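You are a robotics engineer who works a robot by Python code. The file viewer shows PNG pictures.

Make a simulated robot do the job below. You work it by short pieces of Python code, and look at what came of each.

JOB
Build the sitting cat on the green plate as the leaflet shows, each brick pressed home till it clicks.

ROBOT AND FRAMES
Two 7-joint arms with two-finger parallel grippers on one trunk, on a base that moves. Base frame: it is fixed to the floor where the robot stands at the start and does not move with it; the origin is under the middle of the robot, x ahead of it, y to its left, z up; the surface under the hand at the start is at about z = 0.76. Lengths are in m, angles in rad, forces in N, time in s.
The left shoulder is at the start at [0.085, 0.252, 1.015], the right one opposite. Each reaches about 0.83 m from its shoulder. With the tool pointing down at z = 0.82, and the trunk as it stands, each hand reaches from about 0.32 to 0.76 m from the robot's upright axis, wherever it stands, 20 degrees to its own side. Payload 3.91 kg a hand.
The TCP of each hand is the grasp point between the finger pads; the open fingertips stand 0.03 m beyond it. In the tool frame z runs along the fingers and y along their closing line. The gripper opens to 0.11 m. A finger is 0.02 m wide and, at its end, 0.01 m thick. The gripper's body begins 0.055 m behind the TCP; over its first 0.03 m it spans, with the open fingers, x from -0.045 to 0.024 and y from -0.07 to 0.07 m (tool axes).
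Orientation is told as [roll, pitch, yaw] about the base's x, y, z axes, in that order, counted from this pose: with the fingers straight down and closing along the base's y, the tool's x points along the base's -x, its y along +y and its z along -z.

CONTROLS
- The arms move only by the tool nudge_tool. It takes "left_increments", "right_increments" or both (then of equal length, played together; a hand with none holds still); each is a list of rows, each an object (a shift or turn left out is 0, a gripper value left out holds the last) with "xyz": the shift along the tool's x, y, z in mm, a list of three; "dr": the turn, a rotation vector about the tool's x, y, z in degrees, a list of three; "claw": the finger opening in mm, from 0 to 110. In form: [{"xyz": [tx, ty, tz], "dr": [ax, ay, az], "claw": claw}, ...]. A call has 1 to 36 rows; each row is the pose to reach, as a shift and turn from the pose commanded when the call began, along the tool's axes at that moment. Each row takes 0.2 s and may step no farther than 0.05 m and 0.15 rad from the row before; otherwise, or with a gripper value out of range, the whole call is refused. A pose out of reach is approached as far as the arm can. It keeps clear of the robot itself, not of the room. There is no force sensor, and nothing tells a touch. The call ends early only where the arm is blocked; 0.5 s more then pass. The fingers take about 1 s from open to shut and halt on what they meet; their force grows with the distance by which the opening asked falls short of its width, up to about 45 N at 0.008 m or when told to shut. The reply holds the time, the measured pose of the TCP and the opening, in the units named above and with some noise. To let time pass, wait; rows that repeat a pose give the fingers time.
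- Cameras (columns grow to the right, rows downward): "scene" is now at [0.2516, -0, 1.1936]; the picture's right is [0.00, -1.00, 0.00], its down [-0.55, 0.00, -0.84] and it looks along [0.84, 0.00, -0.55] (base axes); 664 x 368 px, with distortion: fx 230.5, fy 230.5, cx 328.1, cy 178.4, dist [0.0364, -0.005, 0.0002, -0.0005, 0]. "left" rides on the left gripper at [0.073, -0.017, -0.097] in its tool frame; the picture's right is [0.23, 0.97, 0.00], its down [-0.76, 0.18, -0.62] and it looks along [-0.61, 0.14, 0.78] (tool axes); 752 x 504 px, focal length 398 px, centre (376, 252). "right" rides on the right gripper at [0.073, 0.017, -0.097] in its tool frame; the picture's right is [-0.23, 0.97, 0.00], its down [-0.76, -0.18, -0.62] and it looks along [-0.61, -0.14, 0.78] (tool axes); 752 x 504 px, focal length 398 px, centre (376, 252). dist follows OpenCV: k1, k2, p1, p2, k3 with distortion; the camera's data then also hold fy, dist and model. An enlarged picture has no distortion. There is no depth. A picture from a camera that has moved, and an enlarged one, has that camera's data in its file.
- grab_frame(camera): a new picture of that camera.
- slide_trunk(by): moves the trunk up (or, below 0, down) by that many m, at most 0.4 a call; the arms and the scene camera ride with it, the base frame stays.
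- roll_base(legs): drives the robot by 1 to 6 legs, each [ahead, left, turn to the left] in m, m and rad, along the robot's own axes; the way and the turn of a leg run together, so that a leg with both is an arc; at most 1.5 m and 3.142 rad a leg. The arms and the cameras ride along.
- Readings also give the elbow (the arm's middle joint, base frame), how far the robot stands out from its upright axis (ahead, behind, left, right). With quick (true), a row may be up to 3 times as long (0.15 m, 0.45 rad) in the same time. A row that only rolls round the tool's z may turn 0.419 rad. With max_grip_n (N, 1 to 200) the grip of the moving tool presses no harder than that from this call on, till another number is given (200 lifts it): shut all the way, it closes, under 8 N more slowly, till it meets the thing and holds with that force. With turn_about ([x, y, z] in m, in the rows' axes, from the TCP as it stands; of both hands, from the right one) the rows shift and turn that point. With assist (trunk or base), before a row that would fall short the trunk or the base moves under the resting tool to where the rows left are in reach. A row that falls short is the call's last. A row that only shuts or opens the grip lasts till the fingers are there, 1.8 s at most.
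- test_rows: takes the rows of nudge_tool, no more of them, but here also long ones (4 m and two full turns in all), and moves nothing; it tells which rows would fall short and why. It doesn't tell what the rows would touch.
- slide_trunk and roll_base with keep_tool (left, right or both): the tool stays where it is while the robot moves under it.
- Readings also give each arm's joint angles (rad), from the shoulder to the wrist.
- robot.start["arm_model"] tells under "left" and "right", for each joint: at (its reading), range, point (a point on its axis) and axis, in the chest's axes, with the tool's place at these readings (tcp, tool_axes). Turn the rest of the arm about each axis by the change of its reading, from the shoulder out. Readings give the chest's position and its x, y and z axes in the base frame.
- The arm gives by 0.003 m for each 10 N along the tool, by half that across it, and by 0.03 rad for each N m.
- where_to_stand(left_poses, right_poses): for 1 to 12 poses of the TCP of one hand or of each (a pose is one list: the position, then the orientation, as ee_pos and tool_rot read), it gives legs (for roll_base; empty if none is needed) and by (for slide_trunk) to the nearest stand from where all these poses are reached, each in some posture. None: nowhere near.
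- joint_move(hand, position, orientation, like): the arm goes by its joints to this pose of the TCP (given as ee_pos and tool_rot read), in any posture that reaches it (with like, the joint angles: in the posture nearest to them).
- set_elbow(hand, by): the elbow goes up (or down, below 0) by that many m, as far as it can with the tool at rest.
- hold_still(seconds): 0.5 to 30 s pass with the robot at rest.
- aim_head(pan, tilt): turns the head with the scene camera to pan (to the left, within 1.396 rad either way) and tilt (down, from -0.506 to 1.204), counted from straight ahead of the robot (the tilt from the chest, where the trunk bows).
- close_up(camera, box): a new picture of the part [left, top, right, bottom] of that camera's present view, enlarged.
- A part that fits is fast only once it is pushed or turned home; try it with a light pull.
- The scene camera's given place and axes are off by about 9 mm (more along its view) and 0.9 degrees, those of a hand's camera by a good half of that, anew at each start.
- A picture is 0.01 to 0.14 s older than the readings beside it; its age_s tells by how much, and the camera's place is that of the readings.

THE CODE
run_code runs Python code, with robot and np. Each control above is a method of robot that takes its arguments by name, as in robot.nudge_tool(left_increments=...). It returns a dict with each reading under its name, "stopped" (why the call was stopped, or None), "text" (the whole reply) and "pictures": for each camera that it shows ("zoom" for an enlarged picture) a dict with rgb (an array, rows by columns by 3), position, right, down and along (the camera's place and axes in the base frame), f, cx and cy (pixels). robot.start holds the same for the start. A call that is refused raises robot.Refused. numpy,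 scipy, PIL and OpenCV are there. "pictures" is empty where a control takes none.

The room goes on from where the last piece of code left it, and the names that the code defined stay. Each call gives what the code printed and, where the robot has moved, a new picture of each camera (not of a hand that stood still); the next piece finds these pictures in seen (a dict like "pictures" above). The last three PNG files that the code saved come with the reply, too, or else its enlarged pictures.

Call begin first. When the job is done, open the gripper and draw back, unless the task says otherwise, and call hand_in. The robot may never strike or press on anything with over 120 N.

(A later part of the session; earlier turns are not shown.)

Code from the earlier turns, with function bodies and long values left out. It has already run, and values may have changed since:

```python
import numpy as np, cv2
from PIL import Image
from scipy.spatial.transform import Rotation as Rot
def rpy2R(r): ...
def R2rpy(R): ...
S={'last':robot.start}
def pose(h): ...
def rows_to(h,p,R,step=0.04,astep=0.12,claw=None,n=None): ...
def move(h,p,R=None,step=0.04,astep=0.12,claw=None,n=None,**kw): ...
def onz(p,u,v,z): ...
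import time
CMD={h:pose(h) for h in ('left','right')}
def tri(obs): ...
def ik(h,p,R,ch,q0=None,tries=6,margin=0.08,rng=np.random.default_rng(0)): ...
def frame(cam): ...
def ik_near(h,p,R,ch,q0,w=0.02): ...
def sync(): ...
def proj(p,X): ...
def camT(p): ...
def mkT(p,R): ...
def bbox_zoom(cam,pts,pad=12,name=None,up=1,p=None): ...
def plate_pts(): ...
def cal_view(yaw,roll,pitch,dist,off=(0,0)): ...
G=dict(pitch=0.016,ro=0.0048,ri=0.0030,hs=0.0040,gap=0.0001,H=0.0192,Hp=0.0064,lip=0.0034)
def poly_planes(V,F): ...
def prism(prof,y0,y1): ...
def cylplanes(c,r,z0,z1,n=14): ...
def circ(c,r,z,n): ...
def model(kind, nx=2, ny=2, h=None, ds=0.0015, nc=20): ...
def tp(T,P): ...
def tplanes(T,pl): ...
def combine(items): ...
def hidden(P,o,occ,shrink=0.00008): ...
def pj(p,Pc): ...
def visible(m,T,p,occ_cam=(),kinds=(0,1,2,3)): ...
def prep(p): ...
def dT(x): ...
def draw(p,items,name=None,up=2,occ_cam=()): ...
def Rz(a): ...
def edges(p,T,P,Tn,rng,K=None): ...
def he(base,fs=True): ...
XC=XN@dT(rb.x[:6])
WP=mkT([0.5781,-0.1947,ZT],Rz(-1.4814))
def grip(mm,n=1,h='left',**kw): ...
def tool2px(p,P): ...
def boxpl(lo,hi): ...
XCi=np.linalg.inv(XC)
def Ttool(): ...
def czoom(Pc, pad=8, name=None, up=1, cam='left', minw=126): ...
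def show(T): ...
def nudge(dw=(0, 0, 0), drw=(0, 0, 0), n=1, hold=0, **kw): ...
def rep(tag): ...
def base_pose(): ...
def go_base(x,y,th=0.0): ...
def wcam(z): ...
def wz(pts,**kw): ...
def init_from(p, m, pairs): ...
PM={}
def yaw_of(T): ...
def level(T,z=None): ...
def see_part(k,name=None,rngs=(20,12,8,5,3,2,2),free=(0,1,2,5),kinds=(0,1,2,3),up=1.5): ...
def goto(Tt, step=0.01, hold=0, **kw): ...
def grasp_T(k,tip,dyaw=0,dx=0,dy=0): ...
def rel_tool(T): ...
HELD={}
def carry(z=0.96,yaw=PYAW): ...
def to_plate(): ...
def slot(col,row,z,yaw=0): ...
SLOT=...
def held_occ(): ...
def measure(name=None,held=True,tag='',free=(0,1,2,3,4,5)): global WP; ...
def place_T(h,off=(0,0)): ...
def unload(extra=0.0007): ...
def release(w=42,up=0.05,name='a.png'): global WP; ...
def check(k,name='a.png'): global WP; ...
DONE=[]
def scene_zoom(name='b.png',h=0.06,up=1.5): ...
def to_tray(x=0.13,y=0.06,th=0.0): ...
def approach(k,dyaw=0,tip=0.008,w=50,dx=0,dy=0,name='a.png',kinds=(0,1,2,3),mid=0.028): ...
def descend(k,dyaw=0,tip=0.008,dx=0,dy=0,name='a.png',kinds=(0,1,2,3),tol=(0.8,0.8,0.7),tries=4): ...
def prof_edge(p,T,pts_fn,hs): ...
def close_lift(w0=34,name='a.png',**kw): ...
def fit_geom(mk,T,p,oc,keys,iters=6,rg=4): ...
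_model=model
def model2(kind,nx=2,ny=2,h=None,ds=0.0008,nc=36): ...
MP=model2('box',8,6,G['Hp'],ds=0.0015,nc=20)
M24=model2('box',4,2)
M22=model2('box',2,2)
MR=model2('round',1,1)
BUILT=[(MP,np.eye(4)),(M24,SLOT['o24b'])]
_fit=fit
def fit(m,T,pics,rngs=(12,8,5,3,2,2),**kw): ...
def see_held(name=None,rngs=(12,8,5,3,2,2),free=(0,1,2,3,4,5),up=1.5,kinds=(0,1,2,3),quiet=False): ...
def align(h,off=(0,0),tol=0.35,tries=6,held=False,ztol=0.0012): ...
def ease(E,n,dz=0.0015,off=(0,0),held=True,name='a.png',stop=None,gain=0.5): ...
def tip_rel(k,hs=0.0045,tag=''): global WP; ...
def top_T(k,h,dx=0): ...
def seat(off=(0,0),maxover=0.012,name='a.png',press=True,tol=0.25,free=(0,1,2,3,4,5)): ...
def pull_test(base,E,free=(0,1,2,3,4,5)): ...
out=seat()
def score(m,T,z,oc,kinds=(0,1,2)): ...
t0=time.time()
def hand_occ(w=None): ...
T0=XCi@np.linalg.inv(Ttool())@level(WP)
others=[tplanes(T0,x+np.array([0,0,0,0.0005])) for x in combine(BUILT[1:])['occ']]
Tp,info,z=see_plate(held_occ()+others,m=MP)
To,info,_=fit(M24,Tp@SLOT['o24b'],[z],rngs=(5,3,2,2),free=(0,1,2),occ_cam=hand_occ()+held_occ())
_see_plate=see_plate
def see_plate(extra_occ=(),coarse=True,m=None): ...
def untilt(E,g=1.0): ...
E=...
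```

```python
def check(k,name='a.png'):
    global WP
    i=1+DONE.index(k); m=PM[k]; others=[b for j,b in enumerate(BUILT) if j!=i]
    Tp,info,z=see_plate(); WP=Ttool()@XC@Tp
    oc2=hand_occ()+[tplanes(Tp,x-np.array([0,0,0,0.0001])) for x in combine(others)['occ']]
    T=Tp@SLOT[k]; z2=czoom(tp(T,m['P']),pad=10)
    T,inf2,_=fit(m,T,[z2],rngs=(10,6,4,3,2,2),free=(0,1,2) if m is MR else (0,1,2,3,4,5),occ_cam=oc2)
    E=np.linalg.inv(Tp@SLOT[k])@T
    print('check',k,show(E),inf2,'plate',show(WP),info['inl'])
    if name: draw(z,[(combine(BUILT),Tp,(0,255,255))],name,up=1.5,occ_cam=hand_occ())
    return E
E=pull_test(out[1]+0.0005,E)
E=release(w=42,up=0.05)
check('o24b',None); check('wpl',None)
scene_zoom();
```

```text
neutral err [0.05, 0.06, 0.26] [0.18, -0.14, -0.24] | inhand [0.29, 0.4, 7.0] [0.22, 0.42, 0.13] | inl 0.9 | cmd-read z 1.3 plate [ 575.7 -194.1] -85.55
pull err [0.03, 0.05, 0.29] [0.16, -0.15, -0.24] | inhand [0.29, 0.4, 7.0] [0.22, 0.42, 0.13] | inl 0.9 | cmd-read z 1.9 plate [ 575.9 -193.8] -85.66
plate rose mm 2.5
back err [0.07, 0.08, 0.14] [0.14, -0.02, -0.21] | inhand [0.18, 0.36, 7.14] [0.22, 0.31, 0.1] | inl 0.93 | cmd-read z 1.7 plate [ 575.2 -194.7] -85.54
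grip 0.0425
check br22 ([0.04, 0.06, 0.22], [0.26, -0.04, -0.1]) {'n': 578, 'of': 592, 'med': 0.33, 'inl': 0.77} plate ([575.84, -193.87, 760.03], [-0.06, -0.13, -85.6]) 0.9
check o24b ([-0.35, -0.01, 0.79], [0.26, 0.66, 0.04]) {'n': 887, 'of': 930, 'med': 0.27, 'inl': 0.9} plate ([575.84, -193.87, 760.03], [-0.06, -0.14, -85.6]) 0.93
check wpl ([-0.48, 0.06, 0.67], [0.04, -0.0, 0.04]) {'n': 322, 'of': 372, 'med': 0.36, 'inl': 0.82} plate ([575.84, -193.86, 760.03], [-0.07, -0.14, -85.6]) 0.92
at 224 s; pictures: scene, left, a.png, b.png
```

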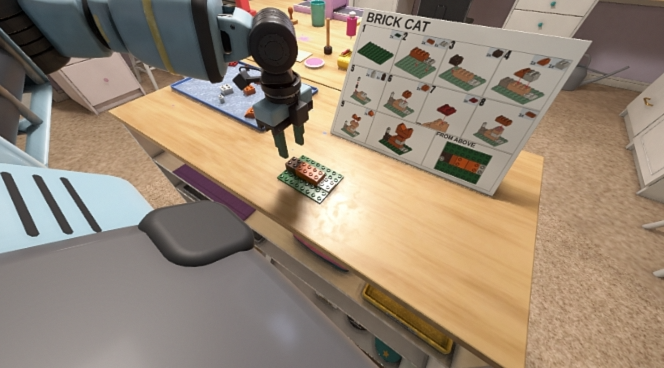

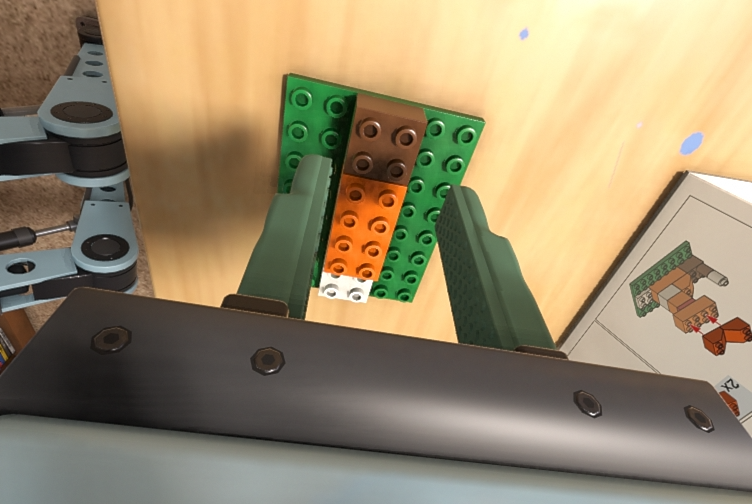

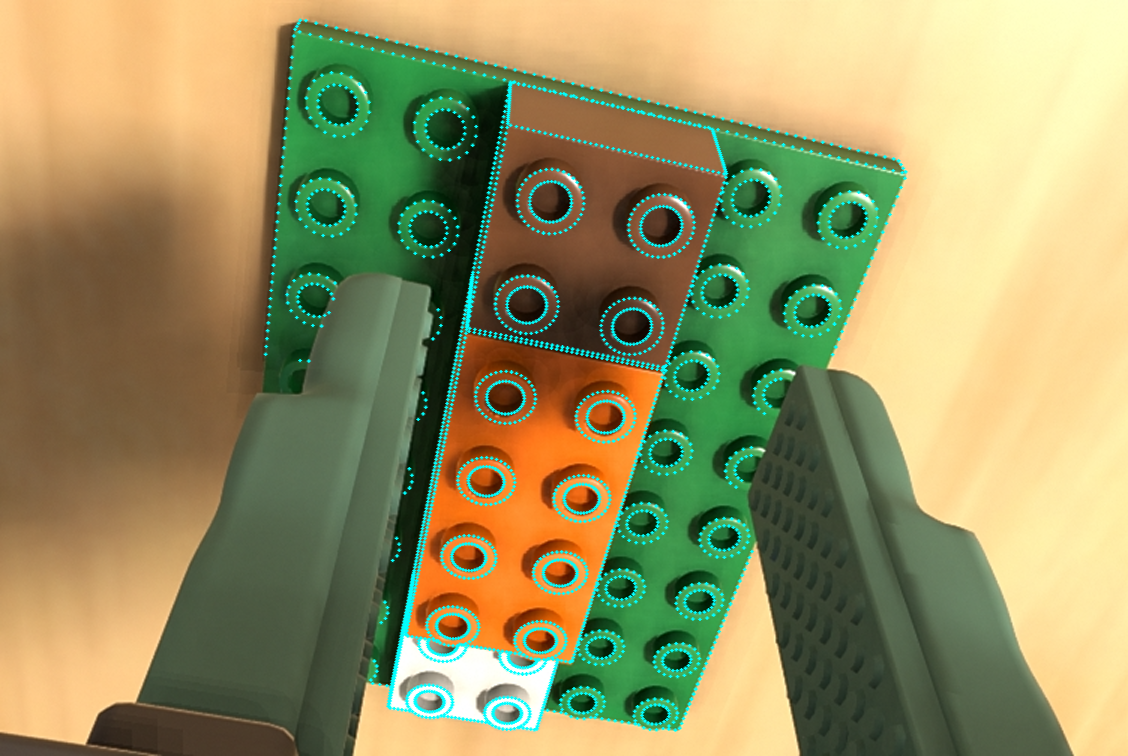

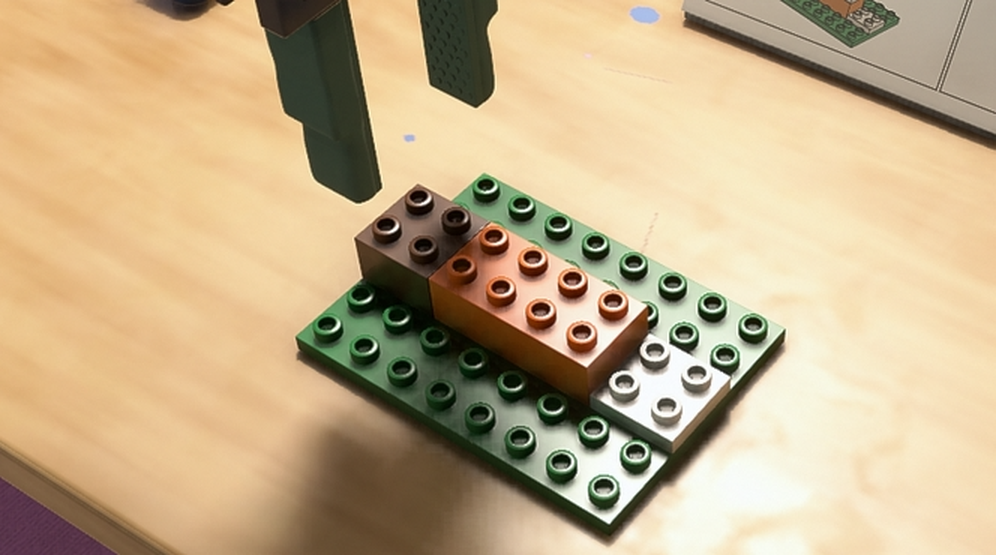

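```python
sync_r=lambda: CMD.__setitem__('right',pose('right'))
sync_r(); RHOME=(CMD['right'][0]-np.r_[base_pose()[:2],0],CMD['right'][1]); print(RHOME[0])
Rs=rpy2R([0,-0.95,1.1]); ps=np.array([0.515,-0.37,0.845])
print(np.round(Rs[:,2],2), ps+Rs@[0.073,0.017,-0.097])
rows=rows_to('right',ps+[0,-0.05,0.08],Rs)
print(len(rows),robot.test_rows(right_increments=rows)['text'])
```

```text
[ 0.3783 -0.3598  1.0374]
[ 0.37  0.72 -0.58] [ 0.44479916 -0.47044951  0.84204393]
13 every row is in reach
at 224 s; pictures: scene
```

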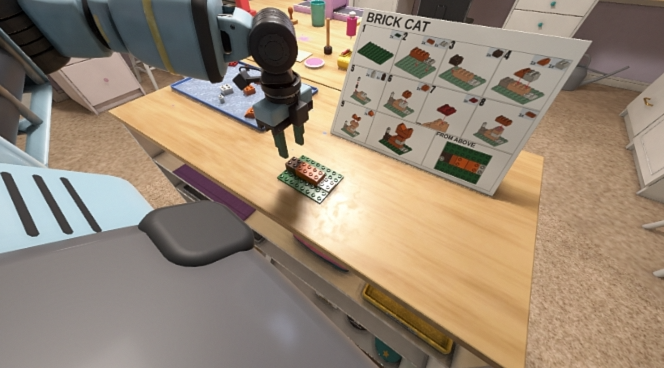

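```python
r=move('right',ps+[0,-0.05,0.09],Rs); print(r['right_elbow'],r['right_joint angles'])
r=move('right',ps+[0,0,0.01],Rs,step=0.025); print(r['right_elbow'],r['right_joint angles'])
def side_zoom(name='a.png',h=0.04,up=2):
    pts=tp(WP,np.array([[x,y,z] for x in (-.066,.066) for y in (-.05,.05) for z in (0,h)])); return bbox_zoom('right',pts,pad=10,name=name,up=up)
side_zoom();
```

```text
right at [ 0.5155 -0.4185  0.9318] rpy [-0.003, -0.946, 1.103] err mm [ 0.5  1.5 -3.2] grip 0.11
[0.5174, -0.8564, 1.0514] [2.3, 0.339, -1.557, 2.25, -2.257, 0.955, -2.056]
right at [ 0.5148 -0.3687  0.8544] rpy [-0.003, -0.946, 1.103] err mm [-0.2  1.3 -0.6] grip 0.11
[0.529, -0.8064, 0.9855] [2.117, 0.182, -1.667, 2.121, -2.517, 0.962, -2.0]
at 229 s; pictures: scene, right, a.png
```

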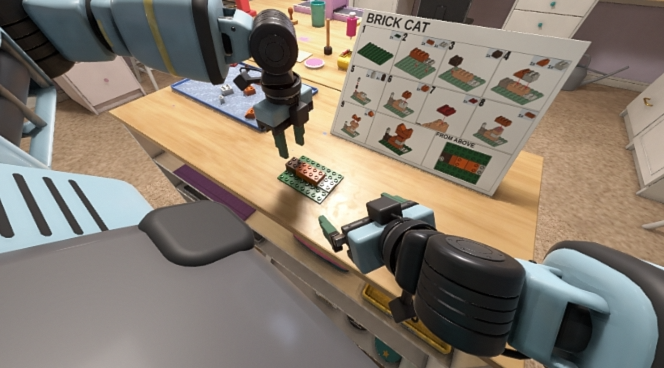

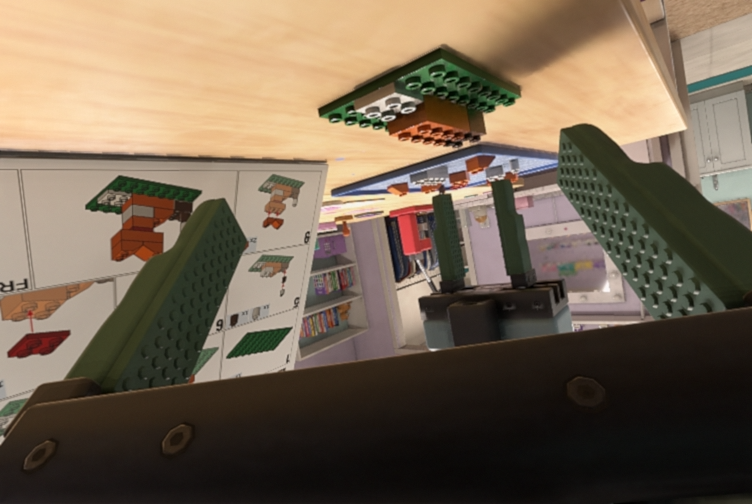

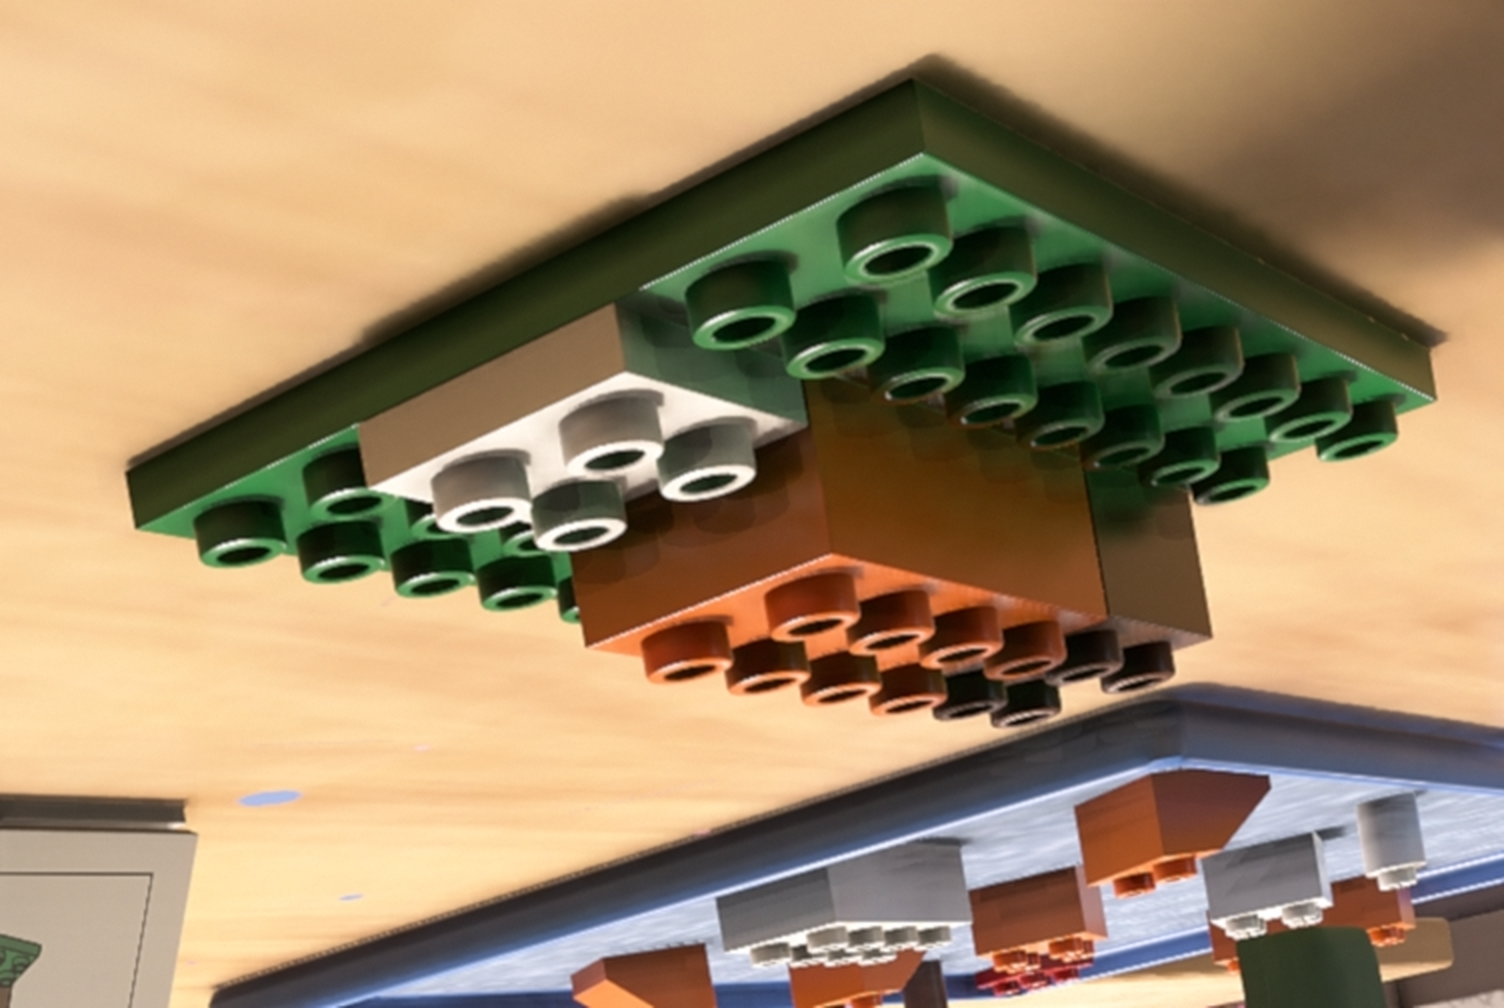

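```python
zs=side_zoom('a.png',up=1)
def pnp(z,obj,img):
    Kz=np.array([[z['f'],0,z['cx']],[0,z['f'],z['cy']],[0,0,1]]); T0=np.linalg.inv(camT(z))@WP
    ok,rv,tv=cv2.solvePnP(np.array(obj,float),np.array(img,float),Kz,None,cv2.Rodrigues(Rot.from_matrix(T0[:3,:3]).as_matrix())[0],T0[:3,3].copy().reshape(3,1),True); return mkT(tv.ravel(),cv2.Rodrigues(rv)[0])
Ts=pnp(zs,[[.064,-.048,.0064],[.064,.048,.0064],[-.064,-.048,.0064],[.032,-.016,.0256],[-.064,-.016,.0256],[.032,.016,.0256]],np.array([[923,153],[136,528],[1435,398],[831,554],[1212,637],[587,648]])/2)
def mk():
    return combine([(_model('box',8,6,G['Hp']),np.eye(4)),(_model('box',4,2,G['H']),slot(3.5,2.5,G['Hp'])),(_model('box',2,2,G['H']),slot(.5,2.5,G['Hp'])),(_model('box',2,2,G['Hp']),slot(6.5,2.5,G['Hp']))])
T_,o,md=fit_geom(mk,Ts,zs,[],['ro','ri','hs','gap','Hp','H'],iters=8,rg=3); print(o,md)
im=draw(zs,[(mk(),T_,(0,255,255))],None,up=2); Image.fromarray(im[::-1,::-1]).save('a.png')
r=move('right',ps+[0,-0.05,0.09],Rs)
r=move('right',RHOME[0]+np.r_[base_pose()[:2],0]+[0.03,0,0],rpy2R([0,-0.1,0])); print(r['right_elbow'],r['right_joint angles'],r['stands out'])
```

```text
{'ro': np.float64(4.783), 'ri': np.float64(2.644), 'hs': np.float64(4.254), 'gap': np.float64(0.369), 'Hp': np.float64(6.255), 'H': np.float64(19.347)} 0.4542339816988397
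right at [ 0.5148 -0.4219  0.9367] rpy [-0.003, -0.946, 1.103] err mm [-0.2 -1.9  1.7] grip 0.11
right at [ 0.5221 -0.8778  1.0368] rpy [-0.001, -0.1, 0.0] err mm [-0.2  3.  -0.6] grip 0.11
[0.3154, -1.0777, 1.0842] [2.737, 1.234, -1.489, 2.033, -1.194, 1.946, -2.264] [0.517, 0.319, 0.63, 0.625]
at 233 s; pictures: scene, right, a.png
```

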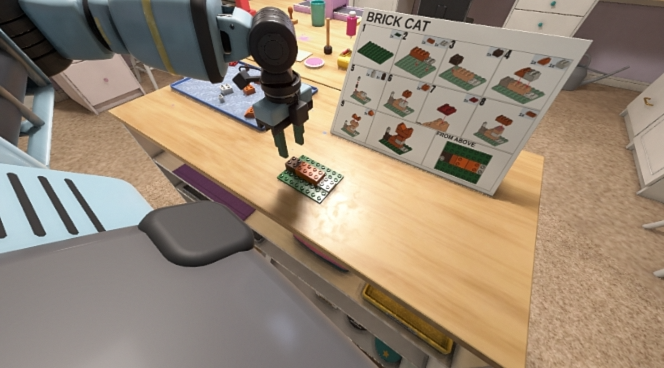

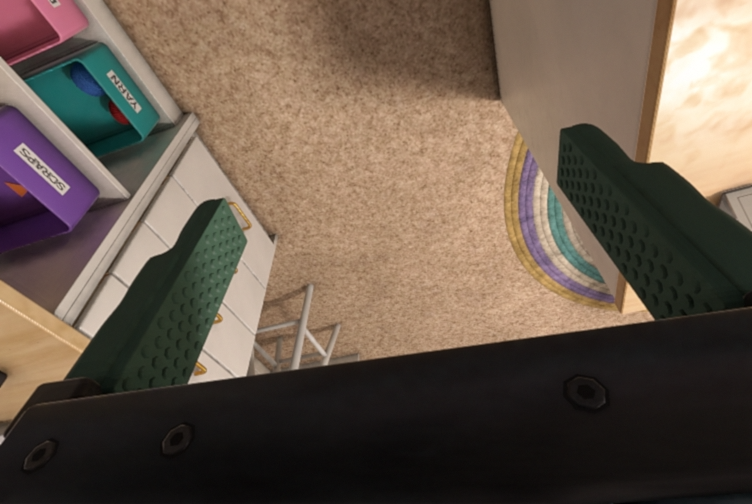

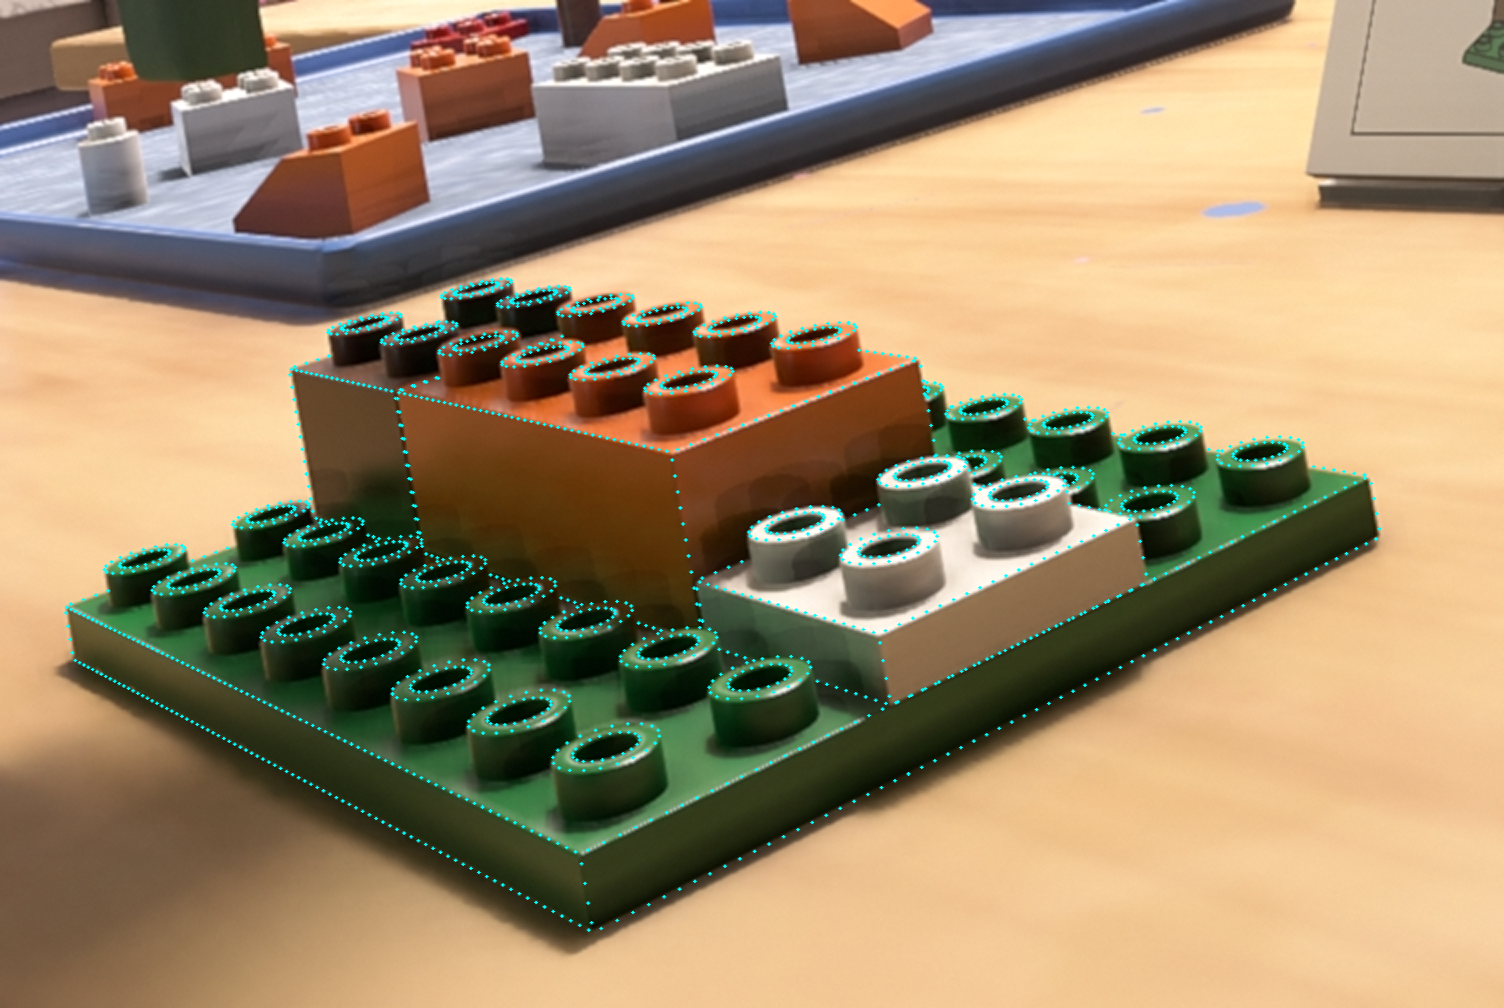

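```python
to_tray(0.13,-0.17)
T=approach('s3',w=43,mid=0.03)
Tq,zq=see_part('s3',rngs=(6,4,3,2,2))
T_,o,md=fit_geom(lambda:model2('slope'),Tq,zq,hand_occ(),['lip'],iters=5,rg=10); print(o,md,rel_tool(T_))
```

```text
left at [ 0.5744 -0.147   0.9308] rpy [0.012, 0.002, -1.495] err mm [ 2.3 -1.4  0.8] grip 0.0425
left at [ 0.5652 -0.2109  0.9596] rpy [-0.003, -0.002, -1.479] err mm [ 1.4 -0.4 -0.4] grip 0.0425
base [0.1262, -0.1672, 0.003] hand [0.5794, 0.1477, 0.9589] [-0.001, -0.003, -1.476] t 238.9
left at [0.6479 0.1182 0.9187] rpy [-0.001, 0.002, -0.948] err mm [-1.4 -1.1 -1.3] grip 0.0425
s3 ([648.28, 119.46, 762.7], [0.0, 0.0, -54.44]) {'n': 323, 'of': 463, 'med': 0.42, 'inl': 0.54}
s3 ([648.53, 120.71, 763.84], [0.0, 0.0, -54.46]) {'n': 319, 'of': 462, 'med': 0.2, 'inl': 0.66}
([1.92, 1.29, 30.26], [0.06, -0.06, 0.21])
s3 ([648.53, 120.71, 763.84], [0.0, 0.0, -54.46]) {'n': 318, 'of': 462, 'med': 0.21, 'inl': 0.64}
{'lip': np.float64(0.431)} 0.41945138731316384 ([2.15, 1.4, 30.06], [-0.03, 0.07, 0.03])
at 244 s; pictures: scene, right, left, a.png
```

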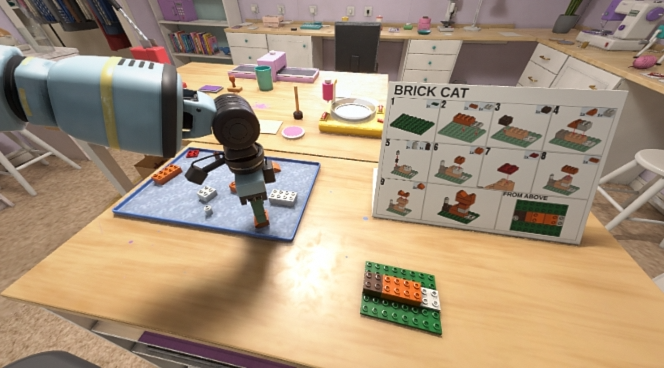

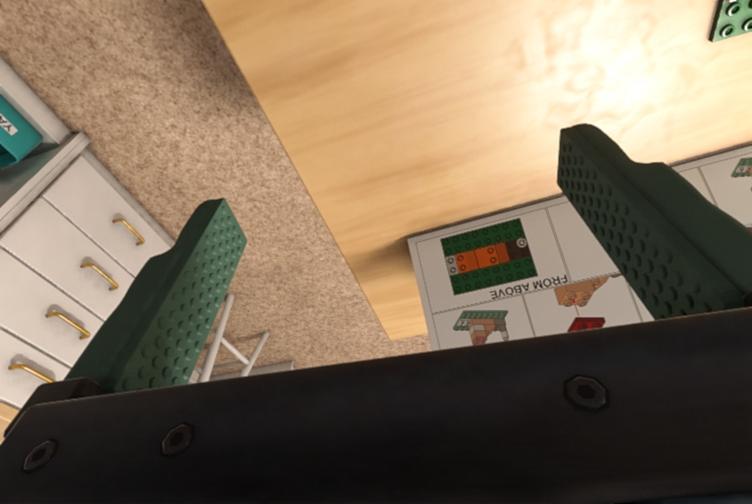

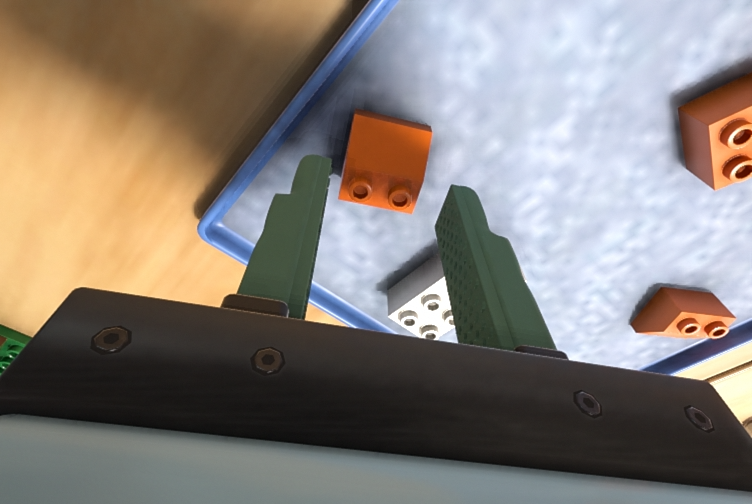

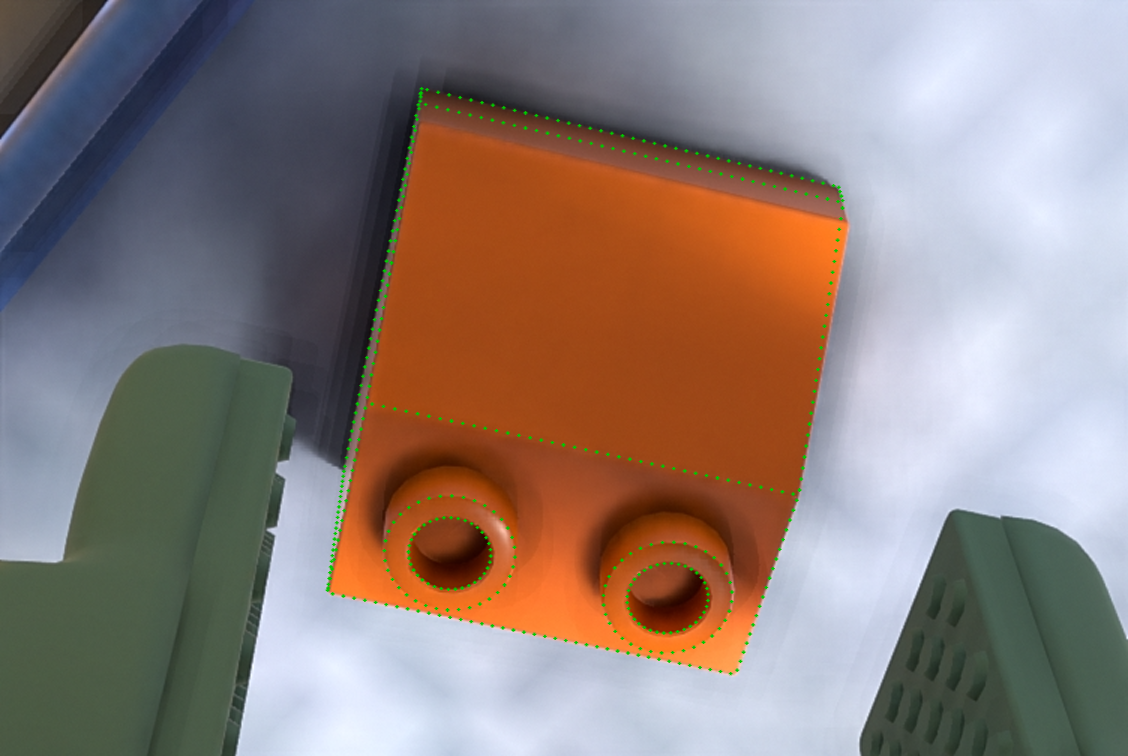

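```python
G['lip']=0.0068
T_,o,md=fit_geom(lambda:model2('slope'),Tq,zq,hand_occ(),['lip'],iters=5,rg=4); print(o,md,rel_tool(T_))
G['lip']=float(o['lip'])/1000; MS=model2('slope'); PM.update(s1=MS,s2=MS,s3=MS)
see_part('s3',rngs=(6,4,3,2,2))
goto(grasp_T('s3',0.026),hold=1); T,z=see_part('s3',rngs=(14,10,6,4,3,2,2)); print(rel_tool(T))
T=descend('s3',tip=0.004,tol=(1.2,1.2,1.0),tries=2)
close_lift(name='b.png')
to_plate()
goto(place_T(0.04),step=0.03,hold=1); E=measure()
goto(place_T(0.014),step=0.012,hold=1); E=measure('a.png')
```

```text
{'lip': np.float64(6.889)} 0.19359588392310803 ([2.03, 1.3, 30.23], [0.07, 0.05, 0.11])
s3 ([648.53, 120.71, 763.83], [0.0, 0.0, -54.44]) {'n': 373, 'of': 464, 'med': 0.15, 'inl': 0.75}
s3 ([647.28, 120.21, 764.23], [0.0, 0.0, -54.52]) {'n': 391, 'of': 464, 'med': 0.17, 'inl': 0.81}
([0.08, -0.77, 25.87], [-0.06, 0.0, 0.09])
s3 ([648.05, 119.45, 763.86], [0.0, 0.0, -54.58]) {'n': 366, 'of': 464, 'med': 0.21, 'inl': 0.73}
([-0.34, 0.3, 8.64], [-0.06, 0.0, 0.15])
s3 ([648.18, 120.77, 764.5], [0.0, 0.0, -54.49]) {'n': 380, 'of': 464, 'med': 0.22, 'inl': 0.77}
([-0.12, 0.23, 2.9], [0.0, -0.06, -0.34])
s3 ([646.32, 120.79, 764.42], [0.0, 0.0, -54.5]) {'n': 388, 'of': 464, 'med': 0.21, 'inl': 0.76}
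([0.34, -0.03, 4.38], [0.06, 0.0, 0.18])
grip 0.034
grip 0.0304
held s3 ([-0.06, 0.34, 4.18], [0.39, -0.29, -0.41]) {'n': 269, 'of': 340, 'med': 0.21, 'inl': 0.72}
held s3 ([-0.03, 0.37, 4.22], [0.22, -0.14, -0.51]) {'n': 300, 'of': 340, 'med': 0.24, 'inl': 0.76}
width 0.0304
left at [0.6476 0.1198 0.9296] rpy [0.001, 0.0, -0.948] err mm [ 0.7 -1.5 -0.4] grip 0.0304
left at [0.574  0.1425 0.9613] rpy [0.001, 0.003, -1.479] err mm [-1.  -2.2  1.3] grip 0.0304
base [0.111, -0.5204, 0.006] hand [0.5574, -0.2144, 0.9605] [0.001, 0.003, -1.479] t 256.2
 err [-0.9, 2.4, 39.91] [0.05, 0.61, -0.14] | inhand [-0.34, 0.39, 4.22] [0.13, -0.91, -0.52] | inl 0.94 | cmd-read z 0.2 plate [ 576.3 -194.1] -85.69
 err [0.52, -0.82, 13.88] [0.17, 0.05, 0.43] | inhand [-0.43, 0.45, 4.31] [-0.13, -0.99, -0.6] | inl 0.93 | cmd-read z 0.4 plate [ 576.1 -193.9] -85.66
at 260 s; pictures: scene, right, left, b.png, a.png
```

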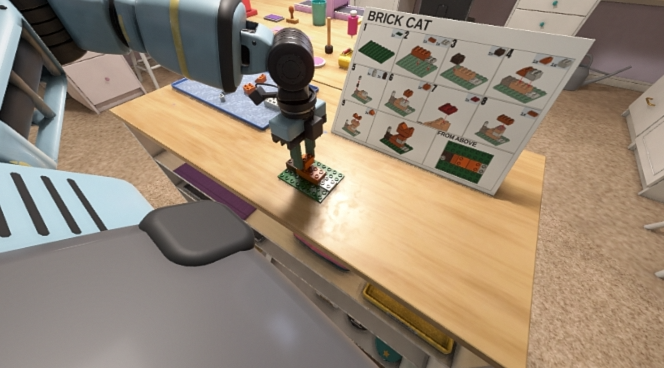

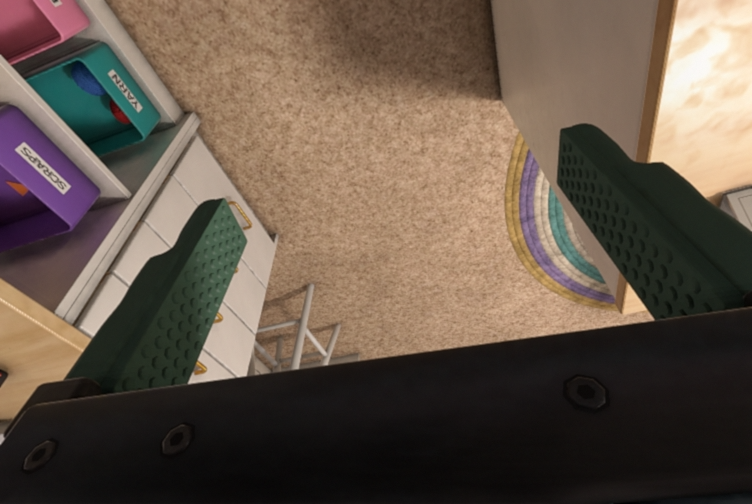

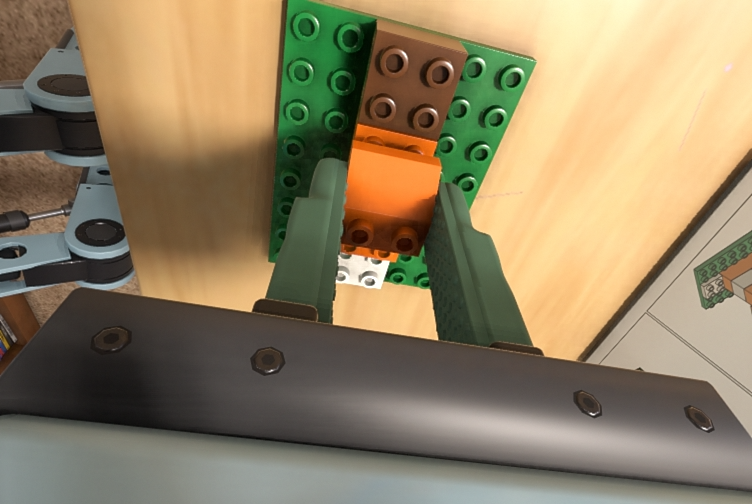

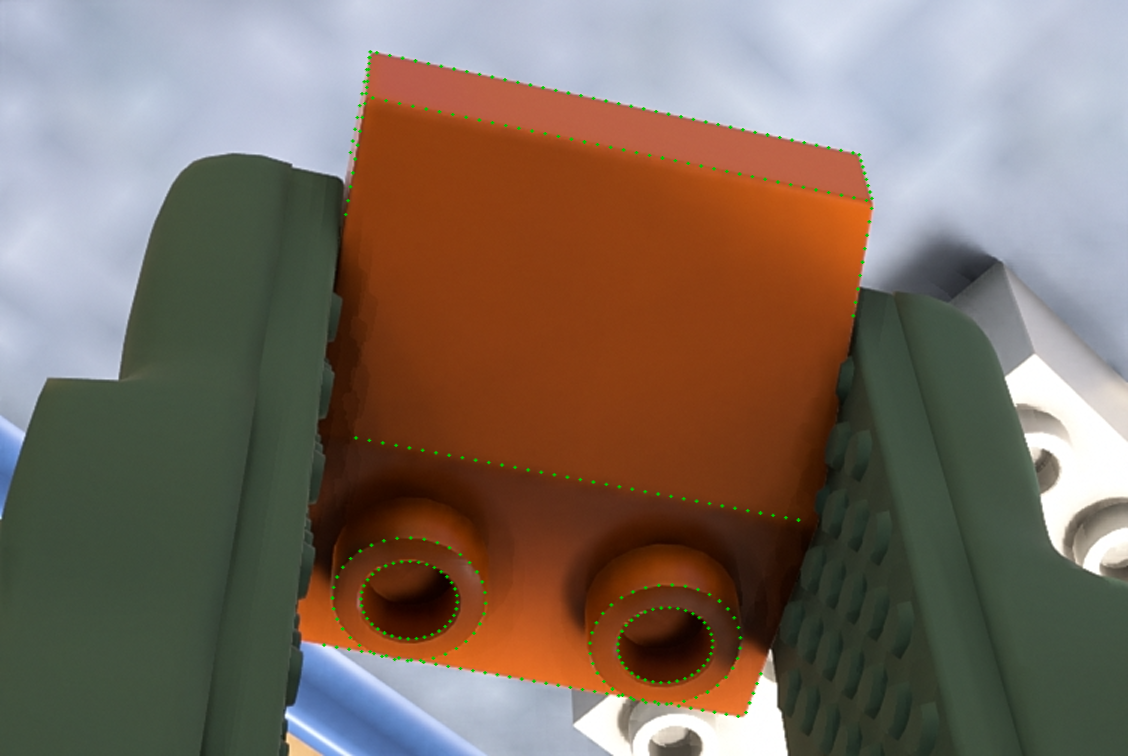

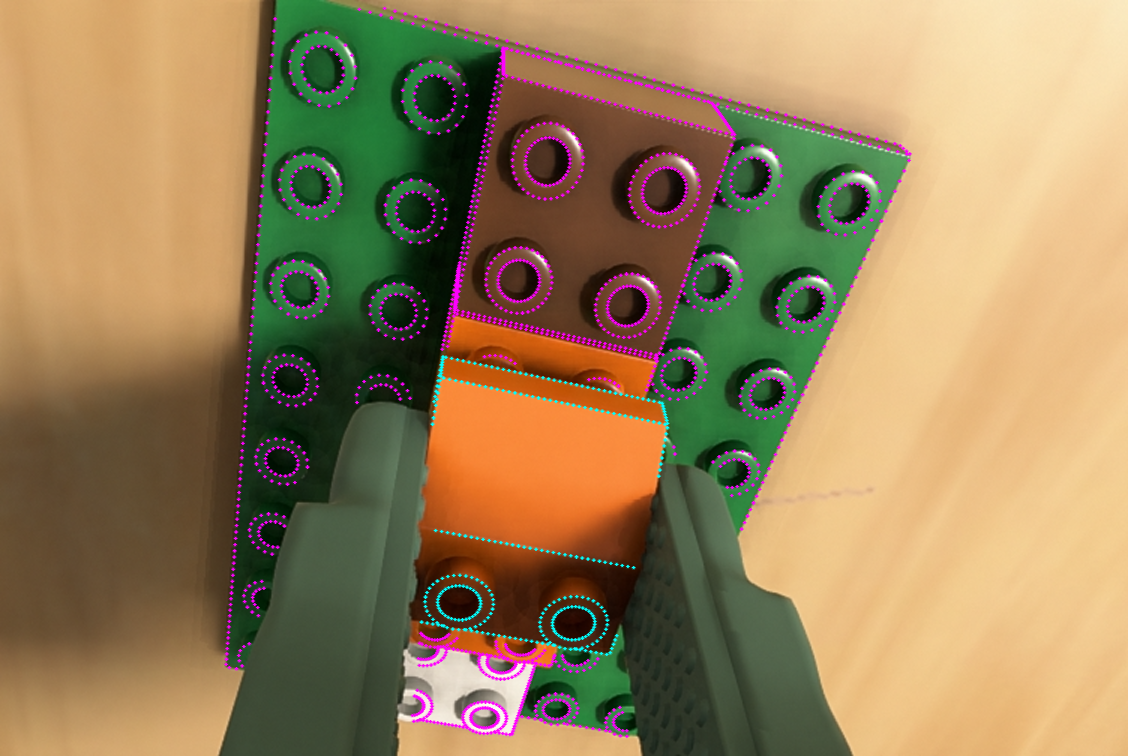

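```python
def set_held_pitch(p_deg):
    E=np.linalg.inv(XC@HELD['T']); r=R2rpy(E[:3,:3]); HELD['T']=HELD['T']@mkT([0,0,0],Rot.from_euler('y',r[1]-np.radians(p_deg)).as_matrix())
    see_held(free=(0,1,2,3,5))
set_held_pitch(0.0)
E=measure(held=False)
out=seat(off=(0.0001,0),free=(0,1,2,3,5))
```

```text
held s3 ([0.03, 0.37, 4.2], [0.14, 0.0, -0.3]) {'n': 314, 'of': 341, 'med': 0.51, 'inl': 0.69}
 err [0.67, -0.89, 14.02] [-0.13, -0.94, 0.13] | inhand [0.03, 0.37, 4.2] [0.14, 0.0, -0.3] | inl 0.93 | cmd-read z 0.4 plate [ 576.1 -193.8] -85.65
align err [0.75, -0.03, 6.89] [0.15, -0.17, -0.01] | inhand [0.03, 0.37, 4.2] [0.14, 0.0, -0.3] | inl 0.93 | cmd-read z -0.5 plate [ 575.4 -193.5] -85.63
align err [0.23, 0.62, 5.78] [0.1, -0.13, -0.01] | inhand [0.03, 0.37, 4.2] [0.14, 0.0, -0.3] | inl 0.91 | cmd-read z -1.7 plate [ 575.9 -194.2] -85.63
align err [0.26, 0.64, 5.74] [0.11, -0.14, -0.01] | inhand [0.03, 0.37, 4.2] [0.14, 0.0, -0.3] | inl 0.92 | cmd-read z -1.7 plate [ 575.8 -194.2] -85.63
align err [0.04, -0.82, 5.85] [0.12, -0.14, -0.0] | inhand [0.03, 0.37, 4.2] [0.14, 0.0, -0.3] | inl 0.92 | cmd-read z 0.1 plate [ 575.8 -193.5] -85.64
align err [-0.51, 0.19, 5.86] [-0.17, 0.25, -0.01] | inhand [0.03, 0.37, 4.2] [0.14, 0.0, -0.3] | inl 0.93 | cmd-read z -0.7 plate [ 576.1 -193.8] -85.69
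align err [0.13, -0.75, 5.75] [-0.04, 0.07, 0.01] | inhand [0.03, 0.37, 4.2] [0.14, 0.0, -0.3] | inl 0.92 | cmd-read z 0.2 plate [ 576.1 -192.5] -85.59
align err [0.02, -0.77, 5.8] [0.11, -0.15, -0.01] | inhand [0.03, 0.37, 4.2] [0.14, 0.0, -0.3] | inl 0.93 | cmd-read z 0.2 plate [ 576.1 -192.3] -85.69
align err [0.22, 0.72, 5.79] [0.1, -0.14, -0.01] | inhand [0.03, 0.37, 4.2] [0.14, 0.0, -0.3] | inl 0.92 | cmd-read z 0.6 plate [ 575.6 -192.6] -85.69
down err [0.83, -0.19, 4.74] [0.12, -0.14, 0.01] | inhand [0.03, 0.37, 4.2] [0.14, 0.0, -0.3] | inl 0.92 | cmd-read z -0.1 plate [ 577.1 -193.6] -85.6
down err [0.26, -0.06, 4.1] [0.16, -0.15, -0.2] | inhand [0.03, 0.37, 4.2] [0.14, 0.0, -0.3] | inl 0.93 | cmd-read z -0.8 plate [ 575.8 -193.4] -85.5
down err [0.28, -0.06, 4.04] [0.17, -0.14, -0.19] | inhand [0.03, 0.37, 4.2] [0.14, 0.0, -0.3] | inl 0.92 | cmd-read z -1.7 plate [ 575.8 -193.2] -85.51
down err [0.28, -0.05, 3.85] [0.18, -0.1, -0.2] | inhand [0.03, 0.37, 4.2] [0.14, 0.0, -0.3] | inl 0.93 | cmd-read z -2.5 plate [ 575.8 -193.3] -85.5
not entered; again
 err [0.28, -0.06, 3.85] [0.13, -0.13, -0.2] | inhand [0.03, 0.37, 4.2] [0.14, 0.0, -0.3] | inl 0.93 | cmd-read z 0.6 plate [ 575.8 -193.6] -85.5
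align err [0.26, -0.04, 3.87] [0.11, -0.13, -0.2] | inhand [0.03, 0.37, 4.2] [0.14, 0.0, -0.3] | inl 0.91 | cmd-read z 0.7 plate [ 576.3 -192.4] -85.5
align err [0.28, -0.05, 3.84] [0.13, -0.15, -0.19] | inhand [0.03, 0.37, 4.2] [0.14, 0.0, -0.3] | inl 0.92 | cmd-read z -0.5 plate [ 576.7 -192.9] -85.28
align err [0.28, -0.05, 3.84] [0.1, -0.15, -0.2] | inhand [0.03, 0.37, 4.2] [0.14, 0.0, -0.3] | inl 0.93 | cmd-read z -0.2 plate [ 576.6 -192.2] -85.39
align err [0.28, -0.04, 3.84] [0.11, -0.14, -0.19] | inhand [0.03, 0.37, 4.2] [0.14, 0.0, -0.3] | inl 0.92 | cmd-read z 1.3 plate [ 576.1 -193.2] -84.93
align err [0.3, -0.06, 3.82] [0.12, -0.15, -0.19] | inhand [0.03, 0.37, 4.2] [0.14, 0.0, -0.3] | inl 0.92 | cmd-read z 1.8 plate [ 575.8 -192.5] -84.99
align err [0.28, -0.06, 3.83] [0.13, -0.15, -0.19] | inhand [0.03, 0.37, 4.2] [0.14, 0.0, -0.3] | inl 0.91 | cmd-read z -0.2 plate [ 576.9 -191.1] -85.05
align err [0.28, -0.06, 3.81] [0.12, -0.15, -0.19] | inhand [0.03, 0.37, 4.2] [0.14, 0.0, -0.3] | inl 0.92 | cmd-read z 0.1 plate [ 578.1 -192.5] -85.05
align err [0.27, -0.04, 3.84] [0.12, -0.16, -0.19] | inhand [0.03, 0.37, 4.2] [0.14, 0.0, -0.3] | inl 0.91 | cmd-read z -1.0 plate [ 575.4 -193. ] -84.54
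down err [0.27, -0.04, 3.85] [0.1, -0.15, -0.19] | inhand [0.03, 0.37, 4.2] [0.14, 0.0, -0.3] | inl 0.92 | cmd-read z -0.1 plate [ 575.5 -192.5] -84.53
down err [0.29, -0.06, 3.84] [0.11, -0.16, -0.19] | inhand [0.03, 0.37, 4.2] [0.14, 0.0, -0.3] | inl 0.92 | cmd-read z -1.1 plate [ 575.5 -192.6] -84.54
not entered; again
 err [0.29, -0.04, 3.85] [0.11, -0.16, -0.18] | inhand [0.03, 0.37, 4.2] [0.14, 0.0, -0.3] | inl 0.92 | cmd-read z 0.6 plate [ 575.1 -190.9] -84.54
align err [0.27, -0.06, 3.84] [0.11, -0.17, -0.19] | inhand [0.03, 0.37, 4.2] [0.14, 0.0, -0.3] | inl 0.92 | cmd-read z -0.4 plate [ 575.5 -190.8] -84.54
align err [0.27, -0.04, 3.85] [0.11, -0.16, -0.18] | inhand [0.03, 0.37, 4.2] [0.14, 0.0, -0.3] | inl 0.92 | cmd-read z 0.6 plate [ 577.  -191.7] -84.55
align err [0.29, -0.05, 3.85] [0.13, -0.15, -0.18] | inhand [0.03, 0.37, 4.2] [0.14, 0.0, -0.3] | inl 0.92 | cmd-read z -0.3 plate [ 575.9 -190.4] -84.54
align err [0.28, -0.06, 3.86] [0.13, -0.16, -0.17] | inhand [0.03, 0.37, 4.2] [0.14, 0.0, -0.3] | inl 0.92 | cmd-read z -0.7 plate [ 575.6 -190.7] -84.55
align err [0.28, -0.06, 3.86] [0.14, -0.15, -0.17] | inhand [0.03, 0.37, 4.2] [0.14, 0.0, -0.3] | inl 0.91 | cmd-read z 0.2 plate [ 576.4 -190.6] -84.04
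align err [0.28, -0.05, 3.86] [0.11, -0.16, -0.18] | inhand [0.03, 0.37, 4.2] [0.14, 0.0, -0.3] | inl 0.91 | cmd-read z 0.5 plate [ 577.2 -191.7] -84.04
align err [0.28, -0.06, 3.86] [0.12, -0.16, -0.17] | inhand [0.03, 0.37, 4.2] [0.14, 0.0, -0.3] | inl 0.92 | cmd-read z -1.5 plate [ 575.6 -192.1] -84.1
align err [0.29, -0.06, 3.84] [0.12, -0.16, -0.17] | inhand [0.03, 0.37, 4.2] [0.14, 0.0, -0.3] | inl 0.91 | cmd-read z 0.3 plate [ 575.8 -191.1] -84.1
down err [0.27, -0.04, 3.87] [0.11, -0.16, -0.17] | inhand [0.03, 0.37, 4.2] [0.14, 0.0, -0.3] | inl 0.91 | cmd-read z -0.9 plate [ 576.2 -191.8] -84.1
down err [0.28, -0.05, 3.84] [0.11, -0.17, -0.17] | inhand [0.03, 0.37, 4.2] [0.14, 0.0, -0.3] | inl 0.92 | cmd-read z -2.6 plate [ 574.9 -189.8] -84.1
down err [0.28, -0.05, 3.86] [0.13, -0.17, -0.17] | inhand [0.03, 0.37, 4.2] [0.14, 0.0, -0.3] | inl 0.93 | cmd-read z 0.5 plate [ 575.4 -190.8] -84.1
not entered; again
 err [0.27, -0.06, 3.85] [0.12, -0.17, -0.16] | inhand [0.03, 0.37, 4.2] [0.14, 0.0, -0.3] | inl 0.9 | cmd-read z -0.2 plate [ 576.2 -191.4] -84.11
align err [0.3, -0.05, 3.84] [0.13, -0.17, -0.17] | inhand [0.03, 0.37, 4.2] [0.14, 0.0, -0.3] | inl 0.91 | cmd-read z -0.1 plate [ 576.  -190.3] -84.1
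align err [0.27, -0.05, 3.86] [0.12, -0.17, -0.17] | inhand [0.03, 0.37, 4.2] [0.14, 0.0, -0.3] | inl 0.92 | cmd-read z -0.7 plate [ 575.6 -191.1] -83.47
align err [0.29, -0.06, 3.86] [0.12, -0.16, -0.16] | inhand [0.03, 0.37, 4.2] [0.14, 0.0, -0.3] | inl 0.91 | cmd-read z 0.5 plate [ 575.3 -189.6] -83.48
align err [0.28, -0.06, 3.86] [0.11, -0.18, -0.16] | inhand [0.03, 0.37, 4.2] [0.14, 0.0, -0.3] | inl 0.91 | cmd-read z -1.3 plate [ 575.8 -190.2] -83.59
align err [0.28, -0.04, 3.86] [0.12, -0.17, -0.16] | inhand [0.03, 0.37, 4.2] [0.14, 0.0, -0.3] | inl 0.92 | cmd-read z -1.2 plate [ 574.8 -190.1] -83.6
align err [0.28, -0.06, 3.86] [0.13, -0.17, -0.15] | inhand [0.03, 0.37, 4.2] [0.14, 0.0, -0.3] | inl 0.91 | cmd-read z 0.5 plate [ 577.  -190.6] -83.6
align err [0.27, -0.07, 3.88] [0.13, -0.18, -0.16] | inhand [0.03, 0.37, 4.2] [0.14, 0.0, -0.3] | inl 0.92 | cmd-read z -1.2 plate [ 575.8 -191.5] -82.97
align err [0.29, -0.06, 3.85] [0.13, -0.18, -0.15] | inhand [0.03, 0.37, 4.2] [0.14, 0.0, -0.3] | inl 0.91 | cmd-read z -1.9 plate [ 576.2 -190.2] -82.97
down err [0.28, -0.07, 3.87] [0.14, -0.17, -0.16] | inhand [0.03, 0.37, 4.2] [0.14, 0.0, -0.3] | inl 0.92 | cmd-read z -1.3 plate [ 576.9 -189.8] -82.97
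down err [0.27, -0.05, 3.88] [0.12, -0.18, -0.16] | inhand [0.03, 0.37, 4.2] [0.14, 0.0, -0.3] | inl 0.93 | cmd-read z -0.5 plate [ 576.4 -190.4] -82.97
not entered; again
 err [0.27, -0.07, 3.88] [0.14, -0.18, -0.15] | inhand [0.03, 0.37, 4.2] [0.14, 0.0, -0.3] | inl 0.92 | cmd-read z -1.9 plate [ 575.5 -190.2] -83.09
 err [0.17, 0.01, 3.79] [0.31, 0.62, -0.0] | inhand [-0.34, 0.42, 4.29] [-0.04, -0.79, -0.45] | inl 0.92 | cmd-read z -1.9 plate [ 575.5 -190.2] -83.09
at 285 s; pictures: scene, left, a.png
```

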